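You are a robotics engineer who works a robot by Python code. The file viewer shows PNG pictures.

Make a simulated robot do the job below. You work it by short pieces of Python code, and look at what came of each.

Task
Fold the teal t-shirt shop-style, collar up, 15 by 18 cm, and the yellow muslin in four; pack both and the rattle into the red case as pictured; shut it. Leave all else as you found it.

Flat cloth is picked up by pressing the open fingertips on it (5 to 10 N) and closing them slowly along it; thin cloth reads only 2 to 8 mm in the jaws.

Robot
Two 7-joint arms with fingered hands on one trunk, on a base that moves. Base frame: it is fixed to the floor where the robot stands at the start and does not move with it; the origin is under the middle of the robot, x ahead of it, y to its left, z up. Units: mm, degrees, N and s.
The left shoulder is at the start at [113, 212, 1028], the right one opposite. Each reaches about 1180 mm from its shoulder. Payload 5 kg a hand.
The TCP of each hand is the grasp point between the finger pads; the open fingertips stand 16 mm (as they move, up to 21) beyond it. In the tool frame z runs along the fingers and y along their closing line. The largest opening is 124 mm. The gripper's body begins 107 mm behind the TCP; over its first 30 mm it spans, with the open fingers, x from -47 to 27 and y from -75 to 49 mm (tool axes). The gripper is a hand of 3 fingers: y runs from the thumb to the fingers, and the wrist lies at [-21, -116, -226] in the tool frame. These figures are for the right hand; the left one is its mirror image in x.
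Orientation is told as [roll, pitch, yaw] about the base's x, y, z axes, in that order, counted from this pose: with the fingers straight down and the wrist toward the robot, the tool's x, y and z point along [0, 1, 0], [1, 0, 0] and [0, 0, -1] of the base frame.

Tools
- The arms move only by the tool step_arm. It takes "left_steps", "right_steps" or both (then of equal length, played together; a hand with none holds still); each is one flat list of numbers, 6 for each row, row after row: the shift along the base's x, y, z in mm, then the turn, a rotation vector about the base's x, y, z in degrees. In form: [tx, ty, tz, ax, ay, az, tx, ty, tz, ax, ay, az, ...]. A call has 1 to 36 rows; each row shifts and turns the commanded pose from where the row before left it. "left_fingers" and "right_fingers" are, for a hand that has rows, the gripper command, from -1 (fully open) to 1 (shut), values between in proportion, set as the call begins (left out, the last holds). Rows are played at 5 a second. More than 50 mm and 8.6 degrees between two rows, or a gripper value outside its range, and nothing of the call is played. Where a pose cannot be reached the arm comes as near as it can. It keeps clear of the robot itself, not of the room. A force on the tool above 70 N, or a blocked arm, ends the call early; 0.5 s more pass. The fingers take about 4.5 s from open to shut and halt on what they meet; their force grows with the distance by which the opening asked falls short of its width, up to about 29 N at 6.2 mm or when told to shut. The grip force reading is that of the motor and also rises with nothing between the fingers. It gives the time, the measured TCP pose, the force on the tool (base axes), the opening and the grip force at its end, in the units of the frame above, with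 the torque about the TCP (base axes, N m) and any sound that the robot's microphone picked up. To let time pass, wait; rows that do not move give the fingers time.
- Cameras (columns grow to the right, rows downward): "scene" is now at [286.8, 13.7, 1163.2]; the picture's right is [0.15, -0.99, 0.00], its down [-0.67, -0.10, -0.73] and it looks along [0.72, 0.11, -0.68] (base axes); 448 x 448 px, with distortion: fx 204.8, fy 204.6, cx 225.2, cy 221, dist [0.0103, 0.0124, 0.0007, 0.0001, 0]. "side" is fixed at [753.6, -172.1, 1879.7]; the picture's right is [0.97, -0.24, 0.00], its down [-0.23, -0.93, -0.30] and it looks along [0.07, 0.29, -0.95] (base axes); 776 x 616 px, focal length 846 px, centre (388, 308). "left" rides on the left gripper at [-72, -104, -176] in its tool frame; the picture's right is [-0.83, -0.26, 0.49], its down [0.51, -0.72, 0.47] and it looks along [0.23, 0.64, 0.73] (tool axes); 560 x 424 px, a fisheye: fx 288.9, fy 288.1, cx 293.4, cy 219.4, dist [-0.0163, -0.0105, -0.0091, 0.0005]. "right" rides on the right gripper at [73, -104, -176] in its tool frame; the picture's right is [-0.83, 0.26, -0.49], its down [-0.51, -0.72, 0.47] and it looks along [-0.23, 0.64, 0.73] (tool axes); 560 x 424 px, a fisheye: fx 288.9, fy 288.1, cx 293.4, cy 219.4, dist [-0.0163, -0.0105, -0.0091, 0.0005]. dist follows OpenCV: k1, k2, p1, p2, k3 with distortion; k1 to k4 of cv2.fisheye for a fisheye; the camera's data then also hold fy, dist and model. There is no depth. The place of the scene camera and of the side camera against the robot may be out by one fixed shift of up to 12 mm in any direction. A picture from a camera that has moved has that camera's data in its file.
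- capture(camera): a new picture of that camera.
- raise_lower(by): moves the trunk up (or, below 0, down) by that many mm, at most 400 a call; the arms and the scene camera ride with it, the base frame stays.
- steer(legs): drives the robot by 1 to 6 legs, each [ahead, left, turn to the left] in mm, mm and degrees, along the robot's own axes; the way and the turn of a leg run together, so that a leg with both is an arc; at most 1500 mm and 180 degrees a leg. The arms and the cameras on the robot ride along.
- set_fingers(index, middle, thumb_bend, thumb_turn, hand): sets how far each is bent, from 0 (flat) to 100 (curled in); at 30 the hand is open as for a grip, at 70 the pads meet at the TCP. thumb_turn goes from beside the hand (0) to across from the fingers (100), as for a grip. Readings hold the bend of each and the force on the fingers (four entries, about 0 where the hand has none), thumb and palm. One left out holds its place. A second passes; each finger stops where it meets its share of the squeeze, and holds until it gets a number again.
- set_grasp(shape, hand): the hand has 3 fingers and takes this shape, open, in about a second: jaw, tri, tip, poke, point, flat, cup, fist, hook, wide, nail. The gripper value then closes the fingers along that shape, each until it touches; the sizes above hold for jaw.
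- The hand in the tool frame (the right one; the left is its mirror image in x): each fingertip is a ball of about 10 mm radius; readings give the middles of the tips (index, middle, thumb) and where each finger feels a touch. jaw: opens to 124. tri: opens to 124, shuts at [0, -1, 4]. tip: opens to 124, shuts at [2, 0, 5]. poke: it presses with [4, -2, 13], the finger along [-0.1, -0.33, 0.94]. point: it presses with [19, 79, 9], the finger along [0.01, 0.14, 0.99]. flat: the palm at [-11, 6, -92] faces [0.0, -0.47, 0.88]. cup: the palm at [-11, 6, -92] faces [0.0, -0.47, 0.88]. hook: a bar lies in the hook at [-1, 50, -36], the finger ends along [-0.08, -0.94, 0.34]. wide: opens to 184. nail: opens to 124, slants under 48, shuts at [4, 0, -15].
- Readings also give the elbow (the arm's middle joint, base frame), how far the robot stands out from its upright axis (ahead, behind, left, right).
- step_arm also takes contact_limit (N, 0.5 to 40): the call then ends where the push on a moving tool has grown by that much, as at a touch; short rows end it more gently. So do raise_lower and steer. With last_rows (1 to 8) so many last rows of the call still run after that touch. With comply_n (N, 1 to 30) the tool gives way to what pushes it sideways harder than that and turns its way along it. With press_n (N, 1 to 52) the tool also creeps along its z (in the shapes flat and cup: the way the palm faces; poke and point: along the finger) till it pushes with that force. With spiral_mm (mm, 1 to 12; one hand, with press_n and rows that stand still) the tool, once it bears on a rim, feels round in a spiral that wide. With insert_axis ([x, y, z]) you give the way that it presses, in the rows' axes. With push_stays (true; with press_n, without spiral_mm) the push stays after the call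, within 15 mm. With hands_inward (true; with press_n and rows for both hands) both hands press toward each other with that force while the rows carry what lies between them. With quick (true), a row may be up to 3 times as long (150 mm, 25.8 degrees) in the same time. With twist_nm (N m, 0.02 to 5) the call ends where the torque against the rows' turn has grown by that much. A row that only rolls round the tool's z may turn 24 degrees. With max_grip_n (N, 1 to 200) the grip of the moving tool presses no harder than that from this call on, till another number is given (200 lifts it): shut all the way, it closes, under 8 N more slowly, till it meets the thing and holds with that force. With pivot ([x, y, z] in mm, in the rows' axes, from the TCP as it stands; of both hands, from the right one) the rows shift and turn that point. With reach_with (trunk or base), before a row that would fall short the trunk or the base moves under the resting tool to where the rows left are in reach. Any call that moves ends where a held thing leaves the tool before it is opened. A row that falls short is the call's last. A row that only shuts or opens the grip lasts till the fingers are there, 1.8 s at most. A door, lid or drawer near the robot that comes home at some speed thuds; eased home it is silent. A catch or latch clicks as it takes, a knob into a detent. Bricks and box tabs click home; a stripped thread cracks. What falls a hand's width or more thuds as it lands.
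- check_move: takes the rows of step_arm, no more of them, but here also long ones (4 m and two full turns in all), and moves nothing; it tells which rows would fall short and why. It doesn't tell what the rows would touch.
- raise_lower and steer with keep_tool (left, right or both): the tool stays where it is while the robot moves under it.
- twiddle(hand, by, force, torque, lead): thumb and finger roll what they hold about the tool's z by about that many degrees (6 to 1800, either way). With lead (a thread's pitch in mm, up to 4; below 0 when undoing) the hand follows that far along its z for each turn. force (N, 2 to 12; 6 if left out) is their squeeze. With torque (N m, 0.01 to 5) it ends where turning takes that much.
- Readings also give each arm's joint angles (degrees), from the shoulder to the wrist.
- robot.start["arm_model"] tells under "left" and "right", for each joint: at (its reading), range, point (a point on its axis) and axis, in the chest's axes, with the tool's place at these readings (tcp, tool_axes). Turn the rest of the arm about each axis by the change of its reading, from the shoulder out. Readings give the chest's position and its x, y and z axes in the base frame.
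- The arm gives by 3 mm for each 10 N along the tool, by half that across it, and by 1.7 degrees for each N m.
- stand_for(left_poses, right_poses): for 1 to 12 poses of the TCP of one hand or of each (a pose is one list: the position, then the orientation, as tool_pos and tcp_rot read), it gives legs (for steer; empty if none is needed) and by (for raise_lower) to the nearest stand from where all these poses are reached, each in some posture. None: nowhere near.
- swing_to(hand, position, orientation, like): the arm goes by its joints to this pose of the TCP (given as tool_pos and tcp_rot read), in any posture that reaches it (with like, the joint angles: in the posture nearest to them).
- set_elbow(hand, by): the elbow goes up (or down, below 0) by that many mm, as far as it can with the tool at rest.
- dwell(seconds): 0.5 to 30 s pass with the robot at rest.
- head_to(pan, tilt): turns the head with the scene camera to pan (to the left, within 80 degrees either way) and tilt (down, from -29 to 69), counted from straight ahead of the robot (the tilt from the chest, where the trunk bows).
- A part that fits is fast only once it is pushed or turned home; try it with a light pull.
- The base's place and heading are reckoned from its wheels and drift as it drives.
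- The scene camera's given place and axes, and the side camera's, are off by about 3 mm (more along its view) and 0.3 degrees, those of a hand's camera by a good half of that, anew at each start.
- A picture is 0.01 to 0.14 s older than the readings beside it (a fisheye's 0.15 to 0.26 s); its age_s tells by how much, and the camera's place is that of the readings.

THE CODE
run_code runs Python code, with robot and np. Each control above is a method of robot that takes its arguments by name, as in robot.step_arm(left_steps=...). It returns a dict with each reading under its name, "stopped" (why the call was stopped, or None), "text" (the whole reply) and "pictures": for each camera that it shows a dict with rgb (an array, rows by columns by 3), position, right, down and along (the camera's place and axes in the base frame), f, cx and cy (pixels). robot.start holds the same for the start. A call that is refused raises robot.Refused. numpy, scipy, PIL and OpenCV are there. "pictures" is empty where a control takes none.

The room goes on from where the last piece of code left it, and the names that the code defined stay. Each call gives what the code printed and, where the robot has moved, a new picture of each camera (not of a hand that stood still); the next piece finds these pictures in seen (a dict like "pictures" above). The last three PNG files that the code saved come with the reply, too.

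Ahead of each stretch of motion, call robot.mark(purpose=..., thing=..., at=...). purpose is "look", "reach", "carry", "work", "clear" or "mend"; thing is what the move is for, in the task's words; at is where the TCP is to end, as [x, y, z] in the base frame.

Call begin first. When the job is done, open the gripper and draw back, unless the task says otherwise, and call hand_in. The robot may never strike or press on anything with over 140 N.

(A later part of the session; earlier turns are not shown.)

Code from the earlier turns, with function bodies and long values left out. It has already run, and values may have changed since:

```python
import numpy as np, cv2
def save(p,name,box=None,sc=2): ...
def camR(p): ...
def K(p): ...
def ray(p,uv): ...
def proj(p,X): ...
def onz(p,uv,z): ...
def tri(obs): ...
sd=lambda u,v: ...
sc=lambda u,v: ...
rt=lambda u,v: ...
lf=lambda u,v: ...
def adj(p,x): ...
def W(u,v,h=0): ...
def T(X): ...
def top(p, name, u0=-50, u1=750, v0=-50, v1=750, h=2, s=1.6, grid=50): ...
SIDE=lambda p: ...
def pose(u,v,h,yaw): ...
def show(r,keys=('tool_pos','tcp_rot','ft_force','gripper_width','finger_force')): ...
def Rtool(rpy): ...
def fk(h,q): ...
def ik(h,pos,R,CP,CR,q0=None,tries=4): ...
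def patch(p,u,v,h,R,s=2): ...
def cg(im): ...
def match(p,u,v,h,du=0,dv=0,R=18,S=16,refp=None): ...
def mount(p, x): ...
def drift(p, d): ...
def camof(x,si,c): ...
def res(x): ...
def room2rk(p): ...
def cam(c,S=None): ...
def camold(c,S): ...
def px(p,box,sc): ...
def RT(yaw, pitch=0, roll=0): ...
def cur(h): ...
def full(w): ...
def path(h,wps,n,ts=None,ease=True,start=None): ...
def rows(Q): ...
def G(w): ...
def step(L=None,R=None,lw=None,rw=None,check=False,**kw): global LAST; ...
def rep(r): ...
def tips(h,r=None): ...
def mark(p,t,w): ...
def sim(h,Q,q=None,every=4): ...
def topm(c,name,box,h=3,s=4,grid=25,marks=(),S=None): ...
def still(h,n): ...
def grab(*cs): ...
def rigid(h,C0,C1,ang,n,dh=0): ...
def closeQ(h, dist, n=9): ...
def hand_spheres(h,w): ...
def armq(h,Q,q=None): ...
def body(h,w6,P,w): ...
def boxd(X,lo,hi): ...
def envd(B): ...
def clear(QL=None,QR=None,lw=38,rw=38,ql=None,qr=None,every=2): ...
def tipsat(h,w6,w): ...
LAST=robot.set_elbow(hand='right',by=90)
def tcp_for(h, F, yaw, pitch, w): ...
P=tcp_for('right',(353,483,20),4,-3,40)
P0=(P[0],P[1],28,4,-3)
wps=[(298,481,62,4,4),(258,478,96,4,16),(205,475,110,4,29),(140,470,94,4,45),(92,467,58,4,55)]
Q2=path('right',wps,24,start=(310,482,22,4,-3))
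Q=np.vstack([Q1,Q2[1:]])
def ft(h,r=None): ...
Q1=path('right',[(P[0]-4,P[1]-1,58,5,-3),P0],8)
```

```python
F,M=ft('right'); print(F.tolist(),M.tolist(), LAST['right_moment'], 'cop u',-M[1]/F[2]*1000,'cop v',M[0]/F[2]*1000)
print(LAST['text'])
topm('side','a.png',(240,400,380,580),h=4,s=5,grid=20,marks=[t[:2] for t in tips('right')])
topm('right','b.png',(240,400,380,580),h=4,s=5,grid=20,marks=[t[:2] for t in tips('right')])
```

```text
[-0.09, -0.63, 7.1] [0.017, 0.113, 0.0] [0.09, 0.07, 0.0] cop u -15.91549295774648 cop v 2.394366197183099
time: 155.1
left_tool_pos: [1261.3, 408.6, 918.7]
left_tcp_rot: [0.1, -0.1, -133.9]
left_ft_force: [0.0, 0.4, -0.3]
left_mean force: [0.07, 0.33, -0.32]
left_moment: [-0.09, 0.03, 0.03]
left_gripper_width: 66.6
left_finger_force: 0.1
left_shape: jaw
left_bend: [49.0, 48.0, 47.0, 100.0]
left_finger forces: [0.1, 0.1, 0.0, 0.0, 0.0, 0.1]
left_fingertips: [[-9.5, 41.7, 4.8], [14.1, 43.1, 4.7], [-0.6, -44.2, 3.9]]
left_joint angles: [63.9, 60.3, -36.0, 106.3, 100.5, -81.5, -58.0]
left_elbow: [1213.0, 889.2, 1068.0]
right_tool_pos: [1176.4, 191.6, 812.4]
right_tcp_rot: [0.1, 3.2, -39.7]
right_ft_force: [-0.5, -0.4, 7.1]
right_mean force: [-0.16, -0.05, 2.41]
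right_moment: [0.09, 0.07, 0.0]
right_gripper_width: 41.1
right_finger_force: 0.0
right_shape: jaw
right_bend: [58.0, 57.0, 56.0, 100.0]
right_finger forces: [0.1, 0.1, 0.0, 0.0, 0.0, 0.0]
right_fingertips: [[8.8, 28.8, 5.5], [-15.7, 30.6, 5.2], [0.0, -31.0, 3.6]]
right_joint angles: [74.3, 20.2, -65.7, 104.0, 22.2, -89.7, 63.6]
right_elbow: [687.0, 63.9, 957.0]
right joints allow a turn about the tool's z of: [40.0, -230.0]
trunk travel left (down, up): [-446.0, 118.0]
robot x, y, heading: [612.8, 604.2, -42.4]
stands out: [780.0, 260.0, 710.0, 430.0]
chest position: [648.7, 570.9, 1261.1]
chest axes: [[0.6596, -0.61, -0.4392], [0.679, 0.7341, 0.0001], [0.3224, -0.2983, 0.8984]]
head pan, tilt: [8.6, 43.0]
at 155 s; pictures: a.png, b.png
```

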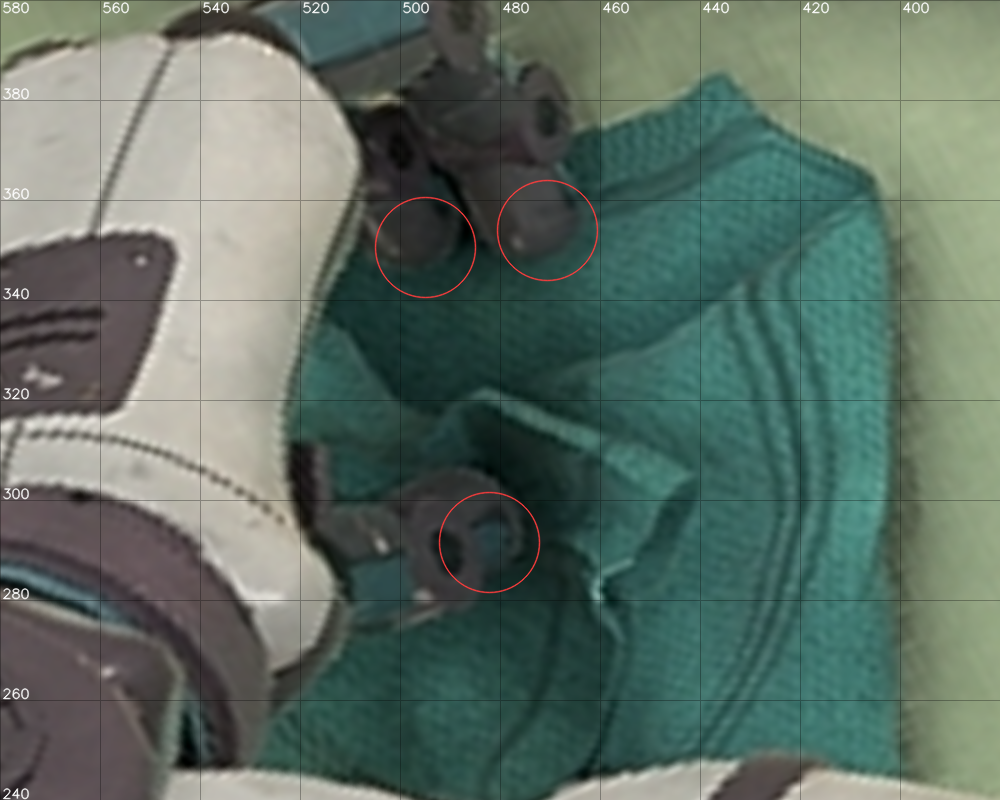

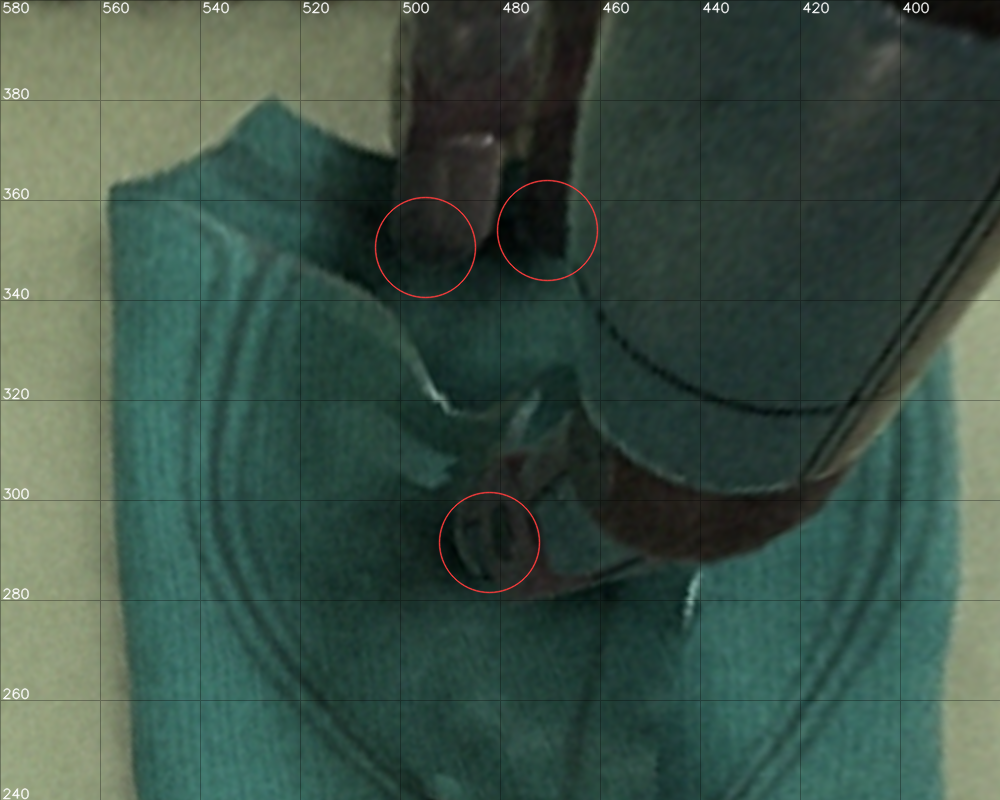

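```python
mark('work','teal t-shirt collar',(305,483,21))
Q=closeQ('right',-17,10); Q[:,4]+=-np.clip(np.arange(11)/5,0,1)*4.0
r=step(None,Q,rw=0,press_n=8,max_grip_n=14); print(r['right_moment'],tips('right').round(1))
grab('right','left','side','scene'); save(seen['right'],'a.png',(130,120,430,400),3)
topm('side','b.png',(240,400,380,580),h=4,s=5,grid=20,marks=[t[:2] for t in tips('right')])
```

```text
t 157.6 stopped None {}
  left [234.3 700.  126.7 -90.4   0.1   0.1] F [0.1, 0.4, -0.4] w 66.6 gf 0.0 ff [0.0, 0.0, 0.1, 0.0, 0.0, 0.1]
  right [305.1 482.7  20.8   3.9  -7.    0.3] F [-0.2, 0.7, 8.2] w 0.0 gf 14.3 ff [0.0, 0.0, 0.1, 0.0, 0.0, 0.0]
[0.06, 0.07, 0.0] [[310.1 490.7  15. ]
 [309.  468.   14.6]
 [289.8 481.4  18.7]]
at 158 s; pictures: scene, right, side, a.png, b.png
```

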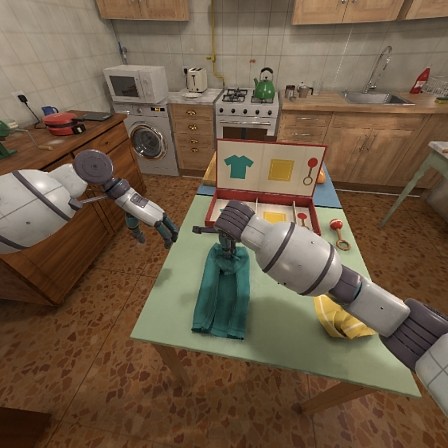

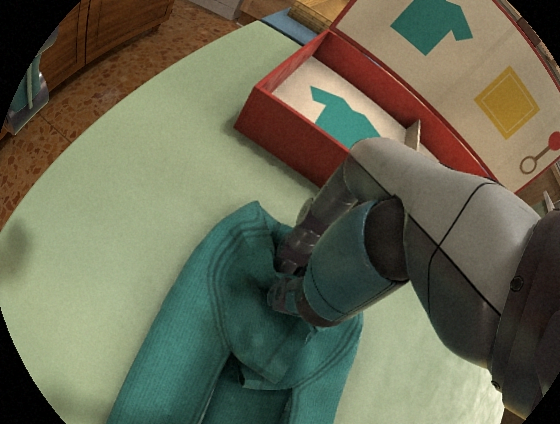

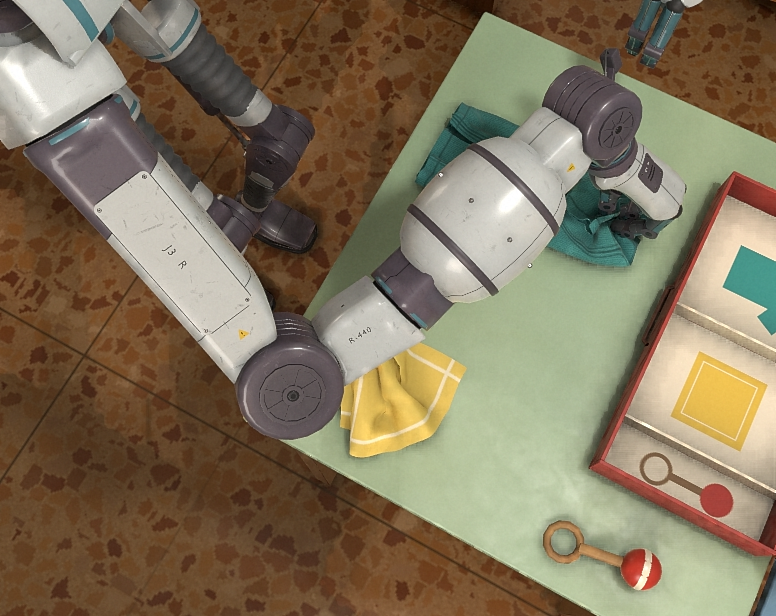

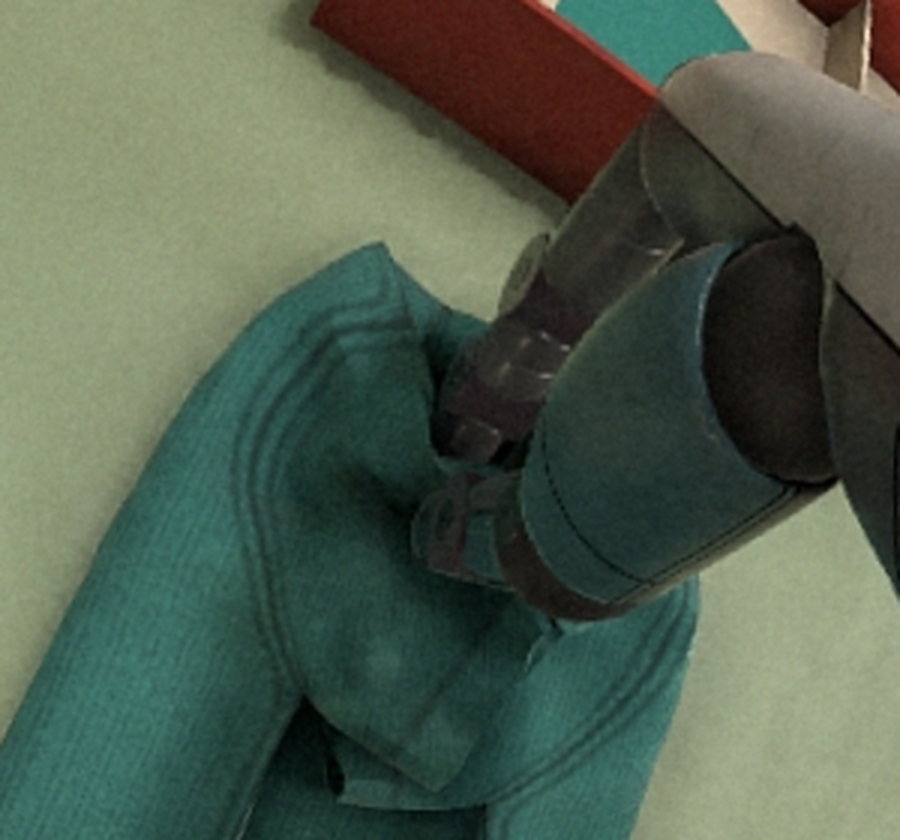

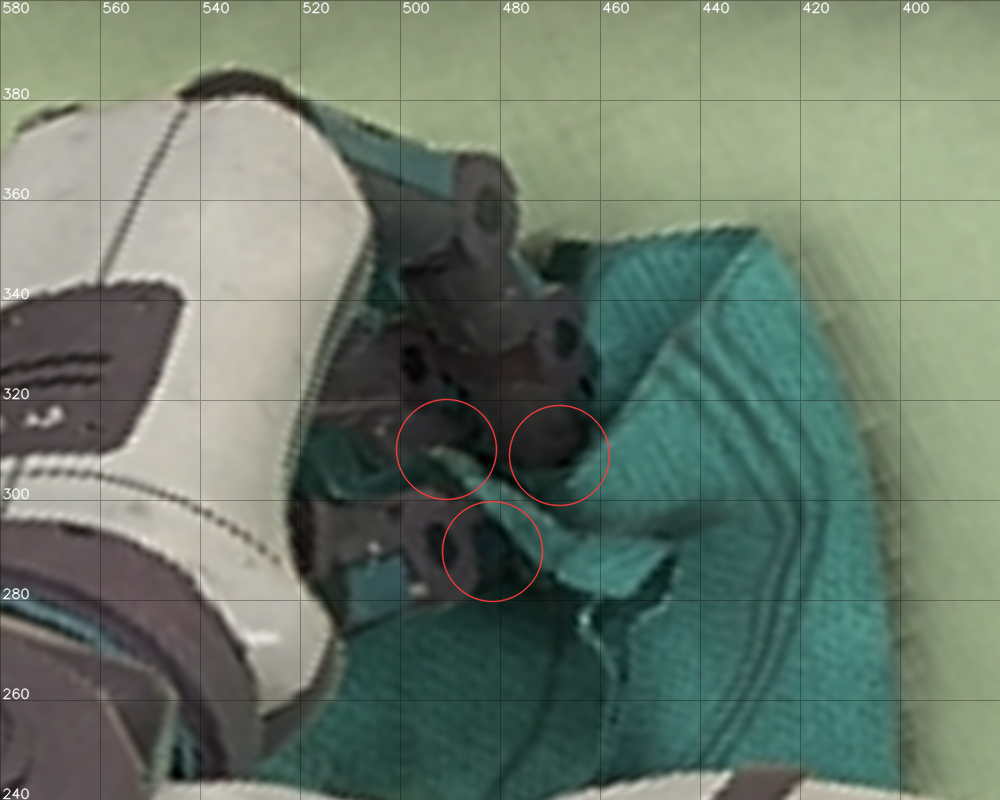

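```python
mark('work','teal t-shirt',(215,475,104))
Q=path('right',[(290,481,60,4,2),(256,478,90,4,14),(215,475,104,4,25)],15)
r=step(None,Q)
grab('right','left','side','scene'); save(seen['right'],'a.png',(100,120,430,424),3); save(seen['left'],'b.png',(130,40,470,300),3); save(seen['scene'],'c.png',(160,180,300,360),5)
```

```text
t 161.0 stopped None {}
  left [235.1 700.1 126.3 -90.4   0.1   0.1] F [-0.5, 0.2, -0.3] w 66.6 gf 0.1 ff [0.0, 0.1, 0.1, 0.0, 0.1, 0.1]
  right [214.9 475.6  99.1   4.2  25.   -0.4] F [-0.1, 0.2, -0.6] w 0.0 gf 14.2 ff [0.0, 0.0, 0.1, 0.0, 0.0, 0.0]
at 162 s; pictures: scene, right, side, a.png, b.png, c.png
```

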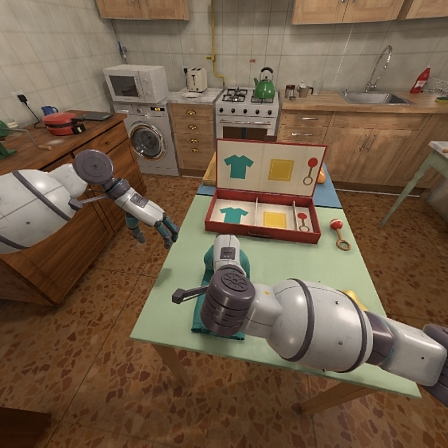

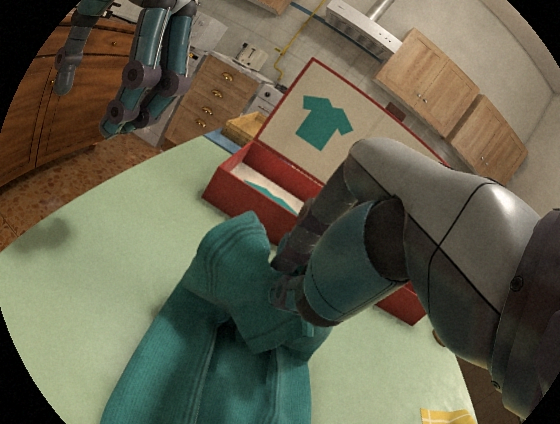

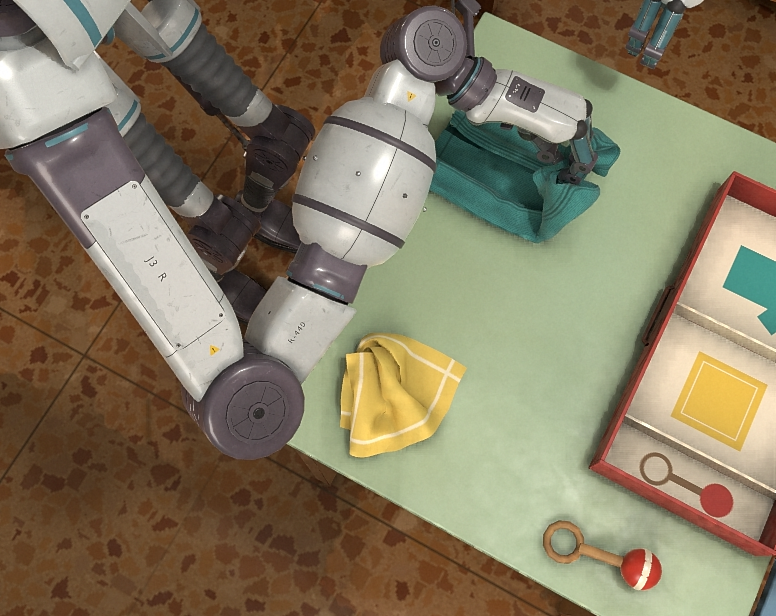

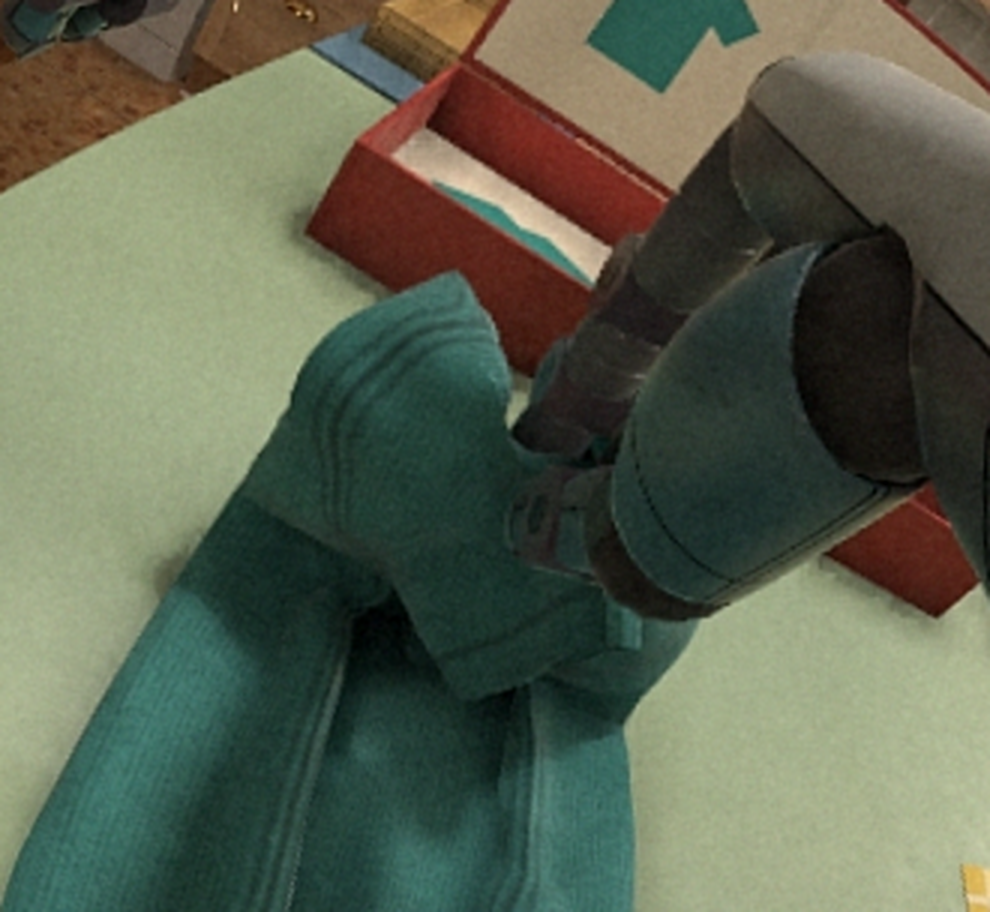

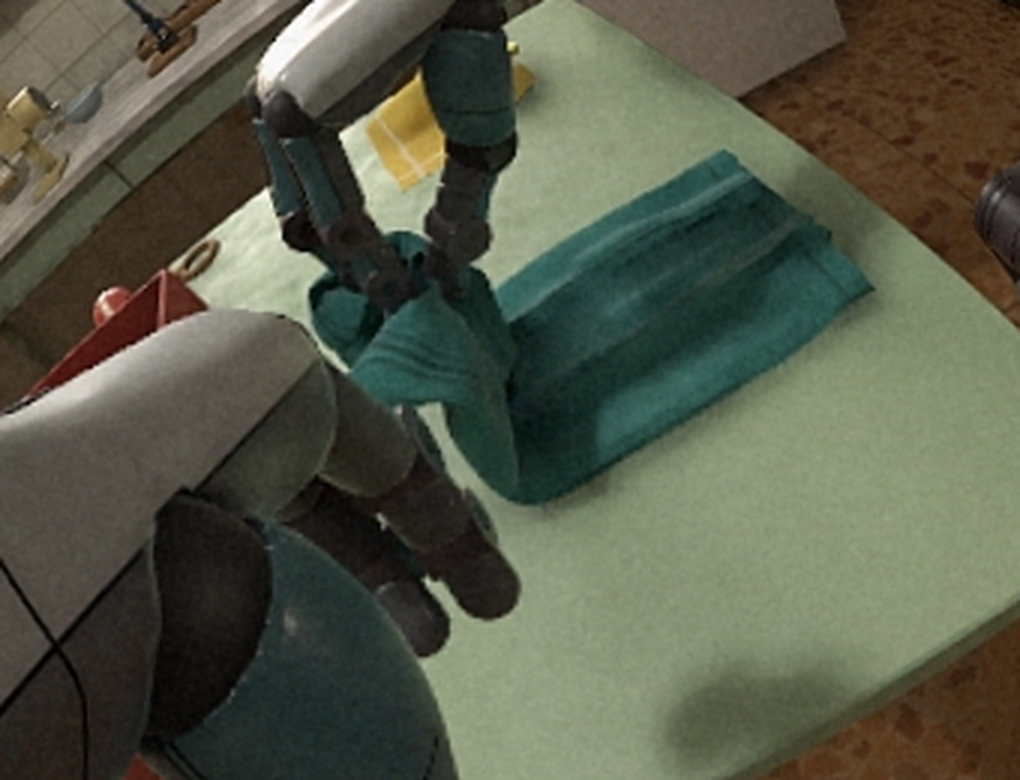

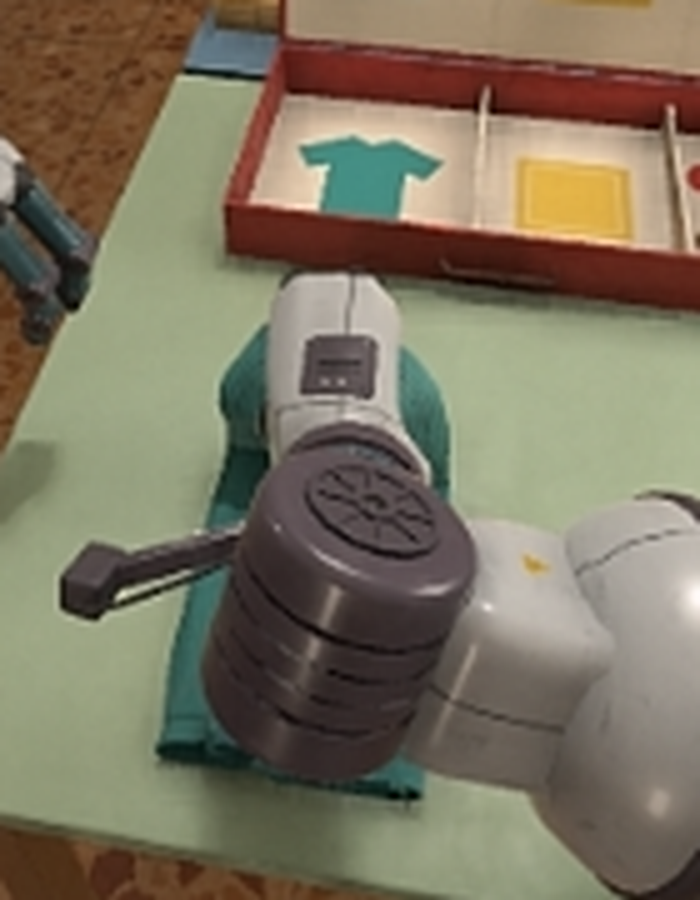

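```python
print([ (j['range']) for j in robot.start['arm_model']['right']['joints']] if 'joints' in robot.start['arm_model']['right'] else robot.start['arm_model']['right'])
for pe in (55,63,70):
    Q=path('right',[(170,472,97,4,38),(125,469,76,4,pe-6),(94,467,52,4,pe),(70,466,52,4,pe),(20,463,62,4,pe)],24)
    step(None,Q,check=True); print(pe,np.round(clear(None,Q,66,40)[1]))
topm('side','a.png',(0,320,360,600),h=8,s=3,grid=20)
```

```text
{'at': [127.37, 51.58, -65.2, 126.31, 67.69, -98.08, 68.15], 'range': [[-66.0, 170.0], [-23.0, 147.0], [-147.0, 147.0], [2.0, 144.0], [-164.0, 164.0], [-115.0, 115.0], [-172.0, 172.0]], 'point': [[20.0, -128.0, 0.0], [20.0, -211.7, 0.0], [90.9, -324.2, 54.1], [267.4, -566.3, 207.9], [282.4, -447.2, 290.6], [269.7, -171.3, 408.7], [323.0, -171.5, 395.0]], 'axis': [[0.0, -1.0, 0.0], [0.6069, 0.0, -0.7948], [0.4939, -0.7835, 0.3771], [-0.8121, -0.2607, 0.522], [-0.0422, 0.9185, 0.3931], [0.2301, -0.3739, 0.8984], [0.9685, -0.0021, -0.2489]], 'slides': [False, False, False, False, False, False, False], 'tcp': [500.9, -150.4, 304.6], 'tool_axes': [[0.0025, 1.0, 0.0014], [0.7817, -0.0028, 0.6237], [0.6237, -0.0005, -0.7817]]}
right_steps 24 12.5 2.3
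every row is in reach
{'hands': (121, (7, 2), 0), 'Rtable': (35, 24, 18)}
55 [  56.   26. -108.  132.  -73. -106.   81.]
right_steps 24 13.7 3.3
every row is in reach
{'hands': (121, (7, 2), 0), 'Rtable': (34, 24, 18)}
63 [  56.   26. -110.  128.  -81. -106.   84.]
right_steps 24 14.8 4.0
every row is in reach
{'hands': (121, (7, 2), 0), 'Rtable': (33, 24, 18)}
70 [  57.   26. -112.  124.  -88. -107.   86.]
at 163 s; pictures: scene, side, a.png
```

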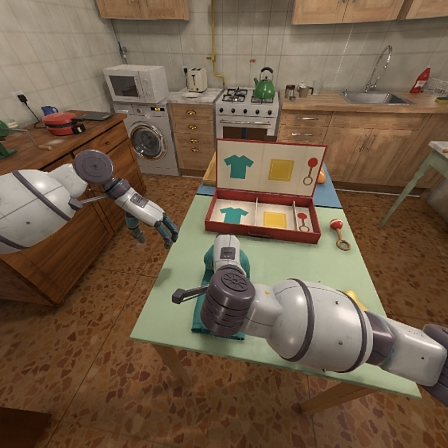

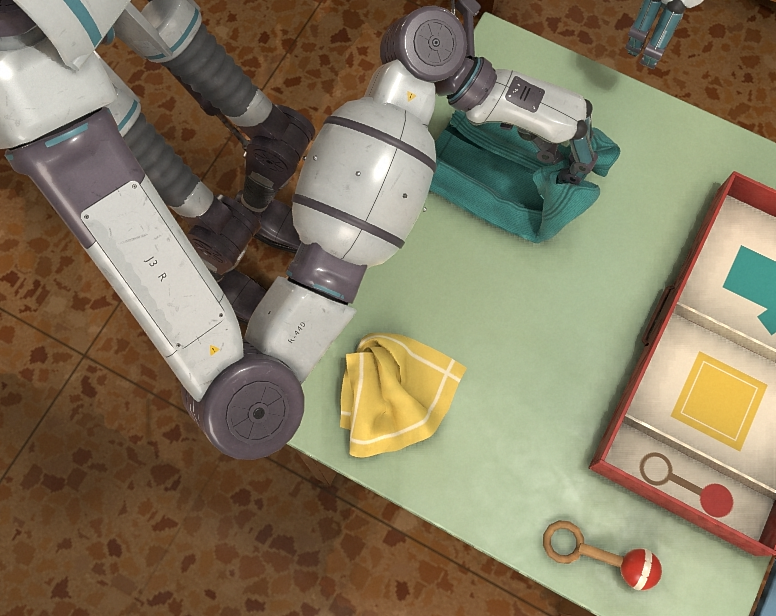

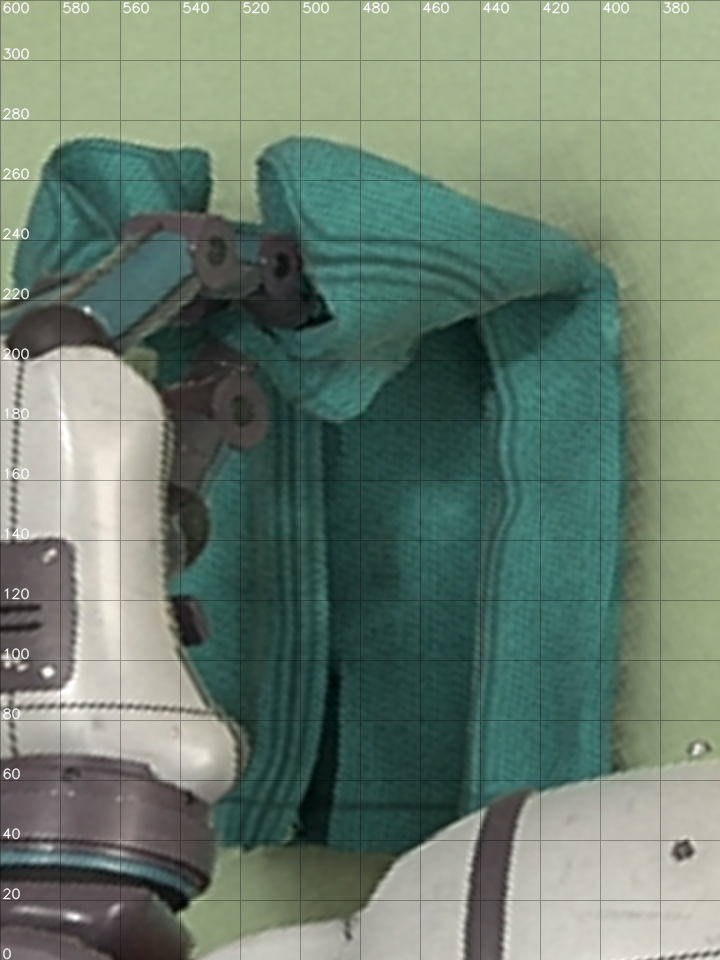

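```python
mark('work','teal t-shirt',(112,469,60))
Q=path('right',[(170,472,92,4,42),(135,470,76,4,58),(112,469,60,4,68)],16)
clear(None,Q,66,0)
r=step(None,Q)
grab('right','left','side','scene'); save(seen['right'],'a.png',(100,120,430,424),3); save(seen['left'],'b.png',(200,40,500,280),3.5); topm('side','c.png',(0,320,360,600),h=8,s=3,grid=20)
```

```text
{'hands': (123, (7, 2), 0), 'Rtable': (35, 24, 16)}
t 167.0 stopped None {}
  left [235.2 700.  126.2 -90.4   0.1  -0. ] F [0.2, 0.2, -0.5] w 66.6 gf 0.1 ff [0.0, 0.0, 0.0, 0.0, 0.0, 0.0]
  right [111.6 468.6  60.5   3.5  67.9   0.5] F [-0.1, 0.3, -0.3] w 0.0 gf 13.7 ff [0.0, 0.0, 0.0, 0.1, 0.0, 0.0]
at 167 s; pictures: scene, right, side, a.png, b.png, c.png
```

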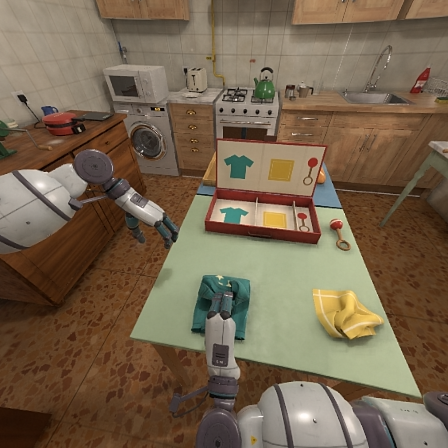

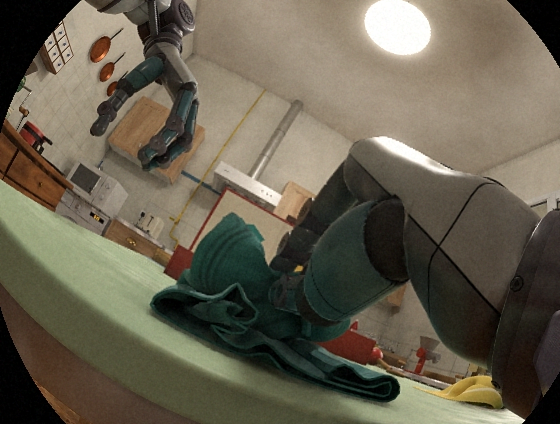

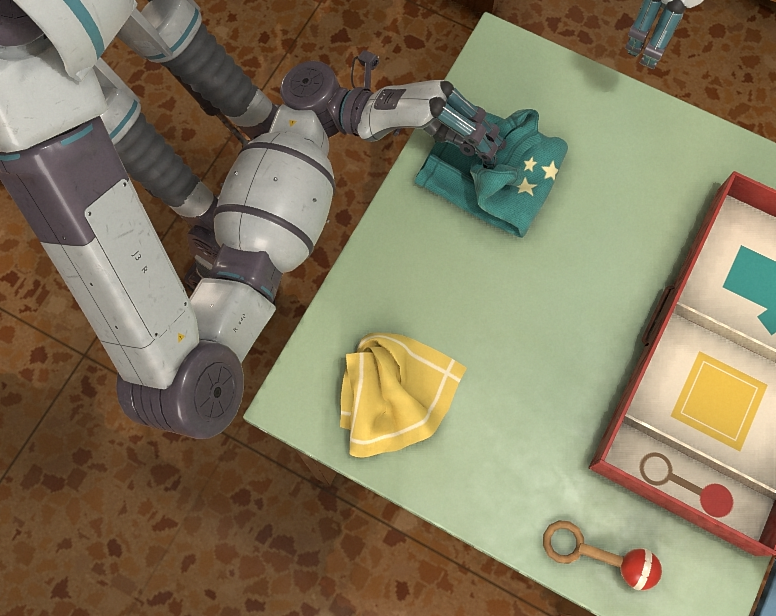

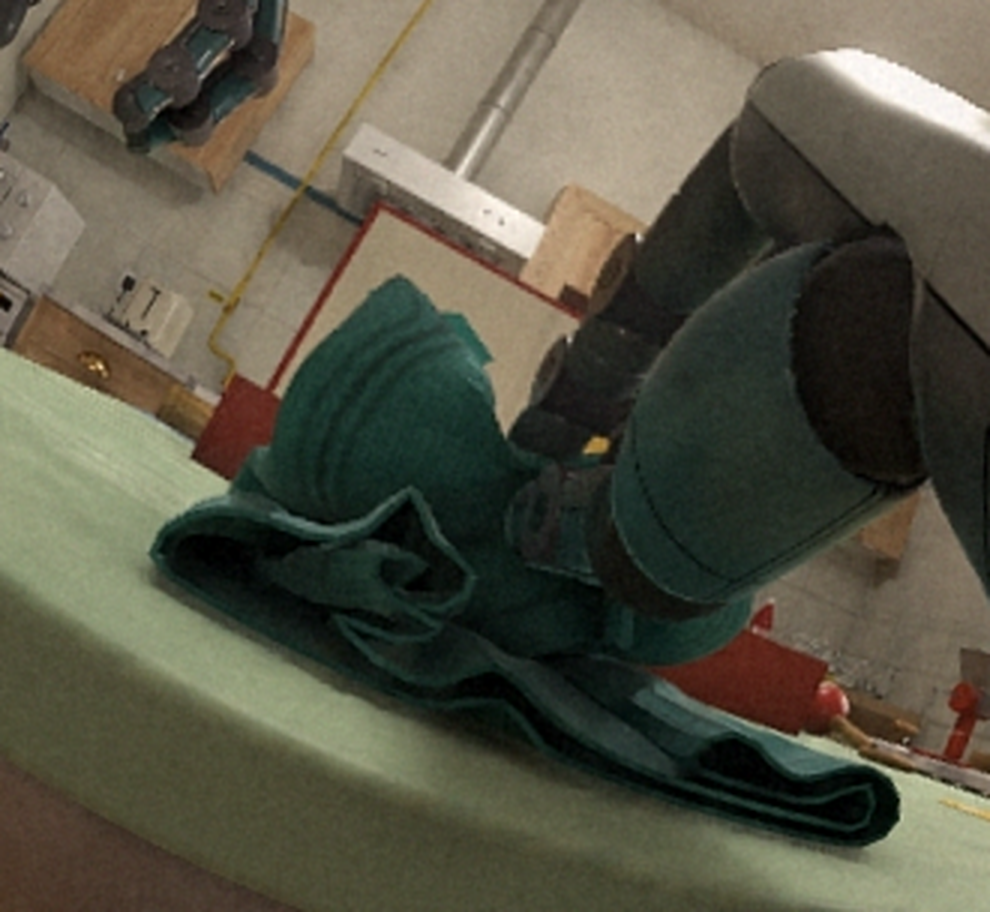

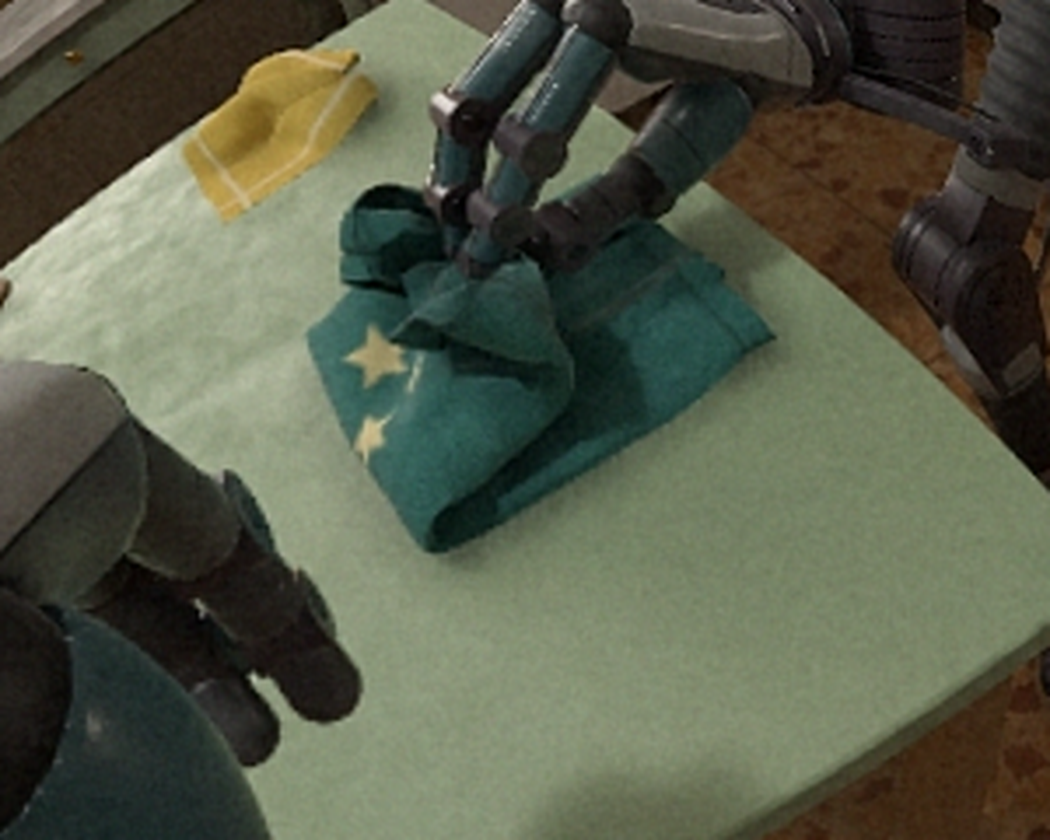

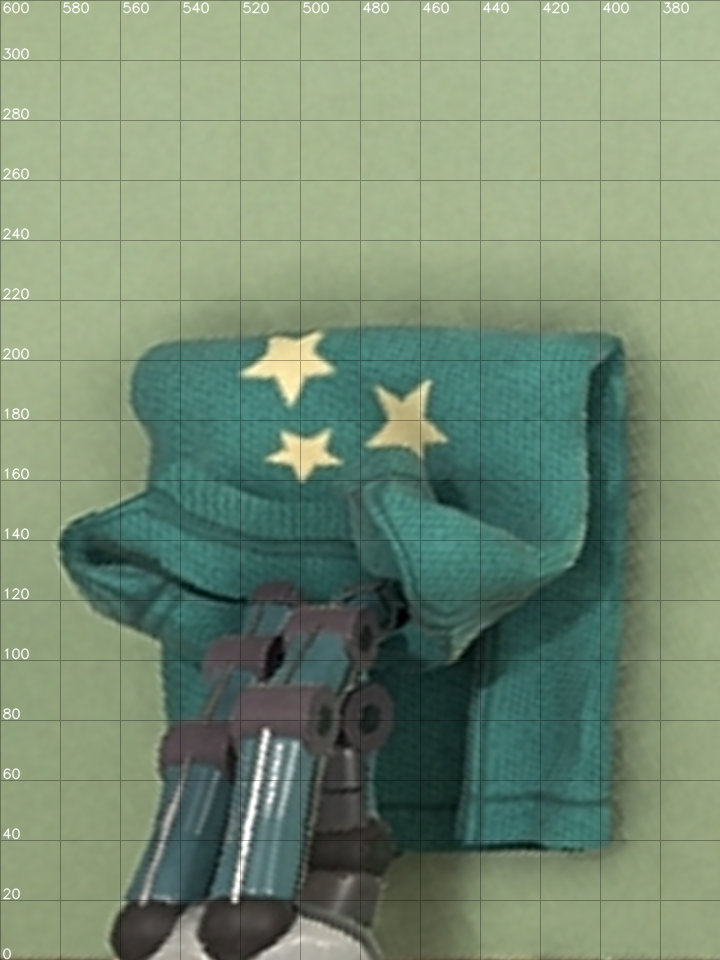

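```python
mark('work','teal t-shirt',(104,468,56))
Q=path('right',[(104,468,56,3.5,73)],4); r=step(None,Q)
mark('clear','teal t-shirt',(15,464,80))
Q=np.vstack([still('right',3),path('right',[(70,467,60,3.5,73),(15,464,80,3.5,66)],11)[1:]])
clear(None,Q,66,26)
r=step(None,Q,rw=26)
grab('right','left','side','scene'); save(seen['right'],'a.png',(100,120,430,424),3); save(seen['left'],'b.png',(200,40,500,280),3.5); topm('side','c.png',(0,320,360,600),h=15,s=3,grid=20)
```

```text
t 168.5 stopped None {}
  left [235.4 700.1 126.1 -90.4   0.1  -0. ] F [0.0, 0.1, -0.4] w 66.6 gf 0.0 ff [0.0, 0.0, 0.0, 0.0, 0.0, 0.0]
  right [105.  468.1  56.    2.9  73.1   0.7] F [-0.3, 0.3, -0.6] w 0.0 gf 13.4 ff [0.0, 0.0, 0.1, 0.1, 0.1, 0.0]
{'hands': (186, (1, 1), 0), 'Rtable': (43, 24, 0)}
t 172.4 stopped None {}
  left [235.3 700.  126.  -90.4   0.1  -0. ] F [-0.1, -0.1, -0.4] w 66.6 gf 0.1 ff [0.0, 0.1, 0.0, 0.0, 0.0, 0.0]
  right [ 14.5 463.5  79.2   4.4  66.   -1.3] F [-0.2, 0.2, -0.4] w 27.0 gf 0.1 ff [0.0, 0.1, 0.0, 0.1, 0.1, 0.0]
at 172 s; pictures: scene, right, side, a.png, b.png, c.png
```

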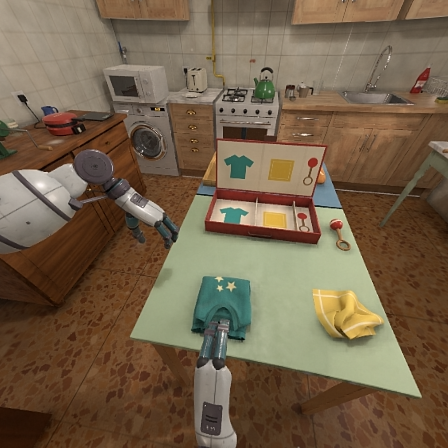

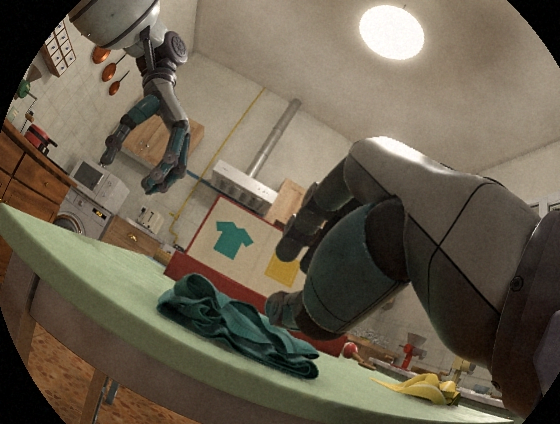

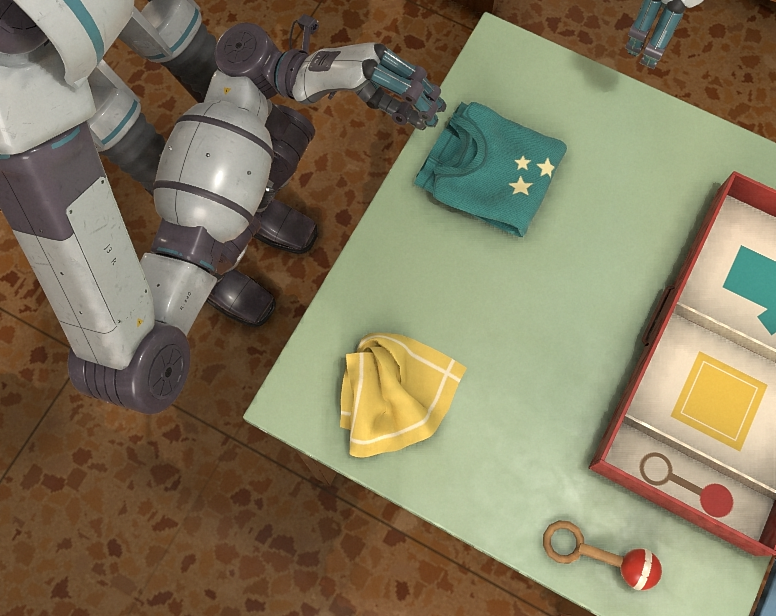

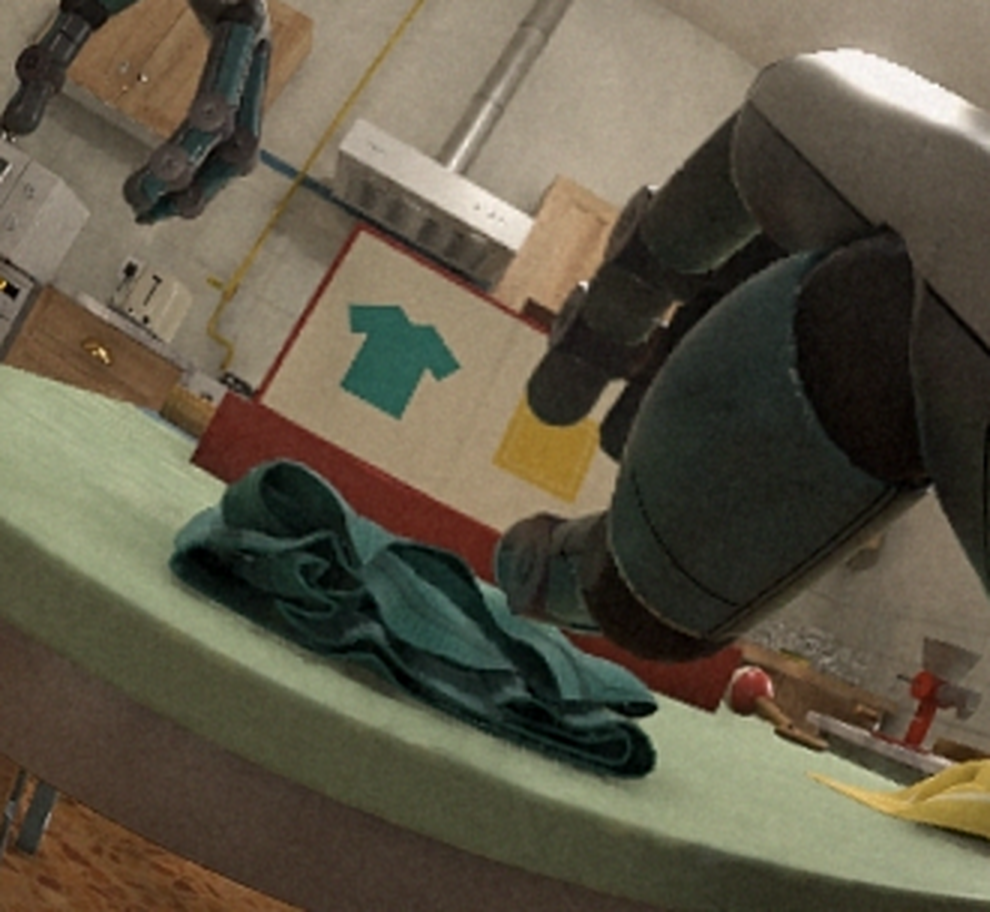

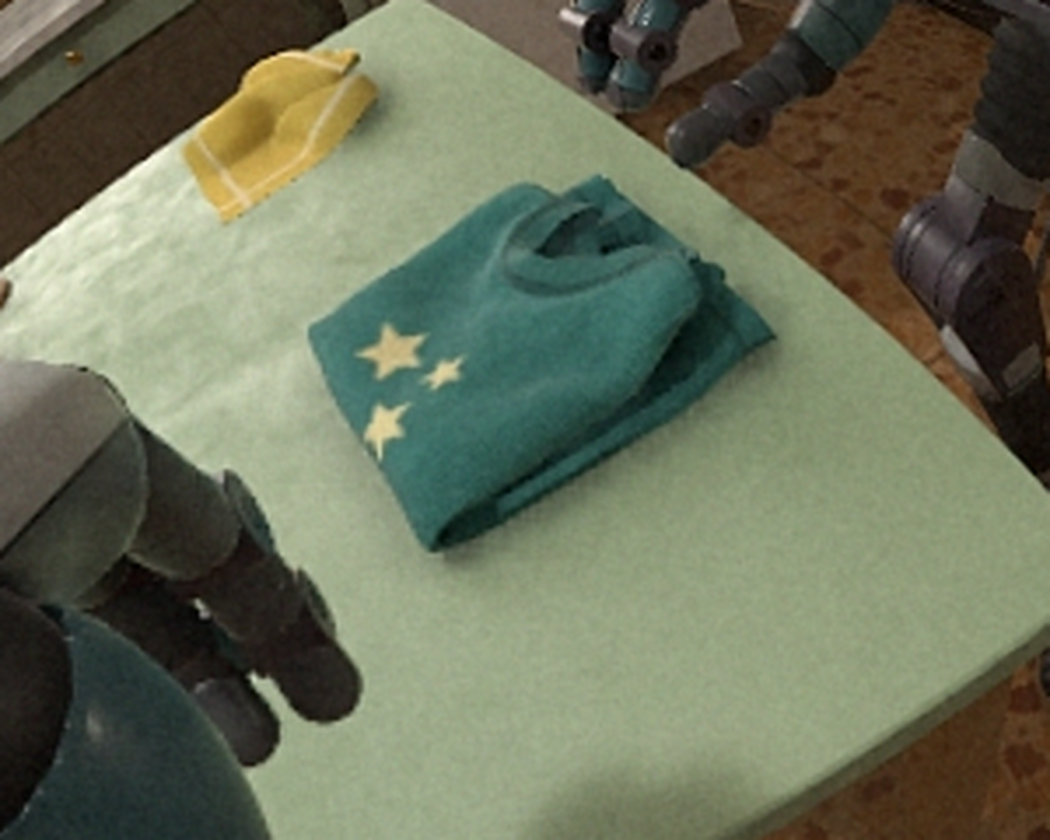

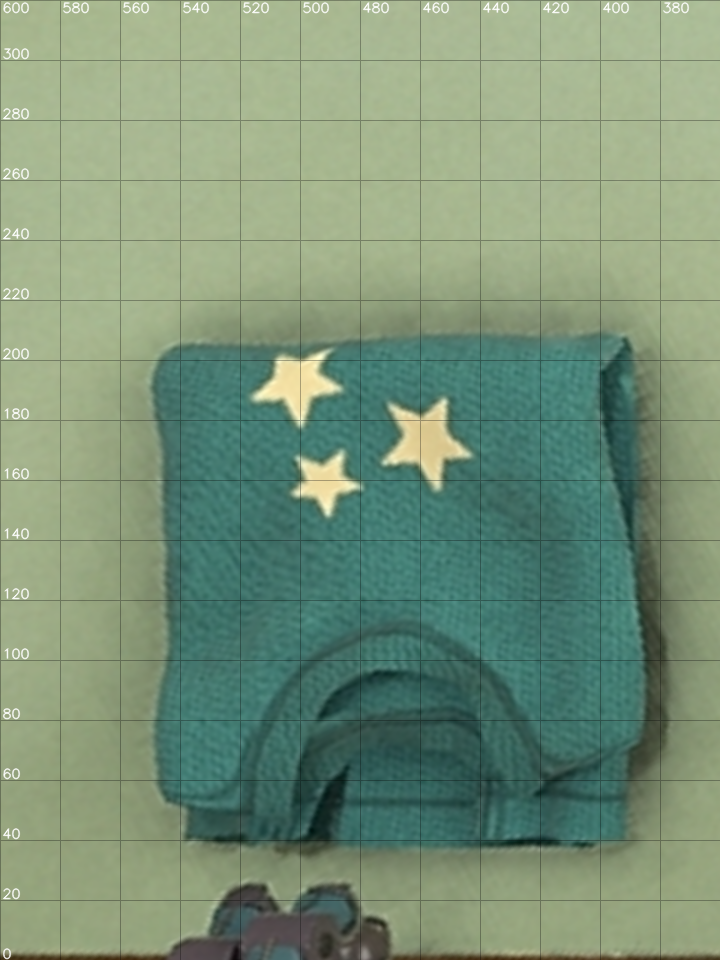

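```python
topm('side','a.png',(40,260,0,240),h=8,s=4.5,grid=20)
topm('scene','b.png',(40,260,0,240),h=8,s=4.5,grid=20)
save(seen['side'],'c.png',(320,315,490,475),6)
print(T(cam('side')['position']) if isinstance(cam('side'),dict) else cam('side'))
```

```text
[ 253.6  -80.4 1084.4]
at 172 s; pictures: a.png, b.png, c.png
```

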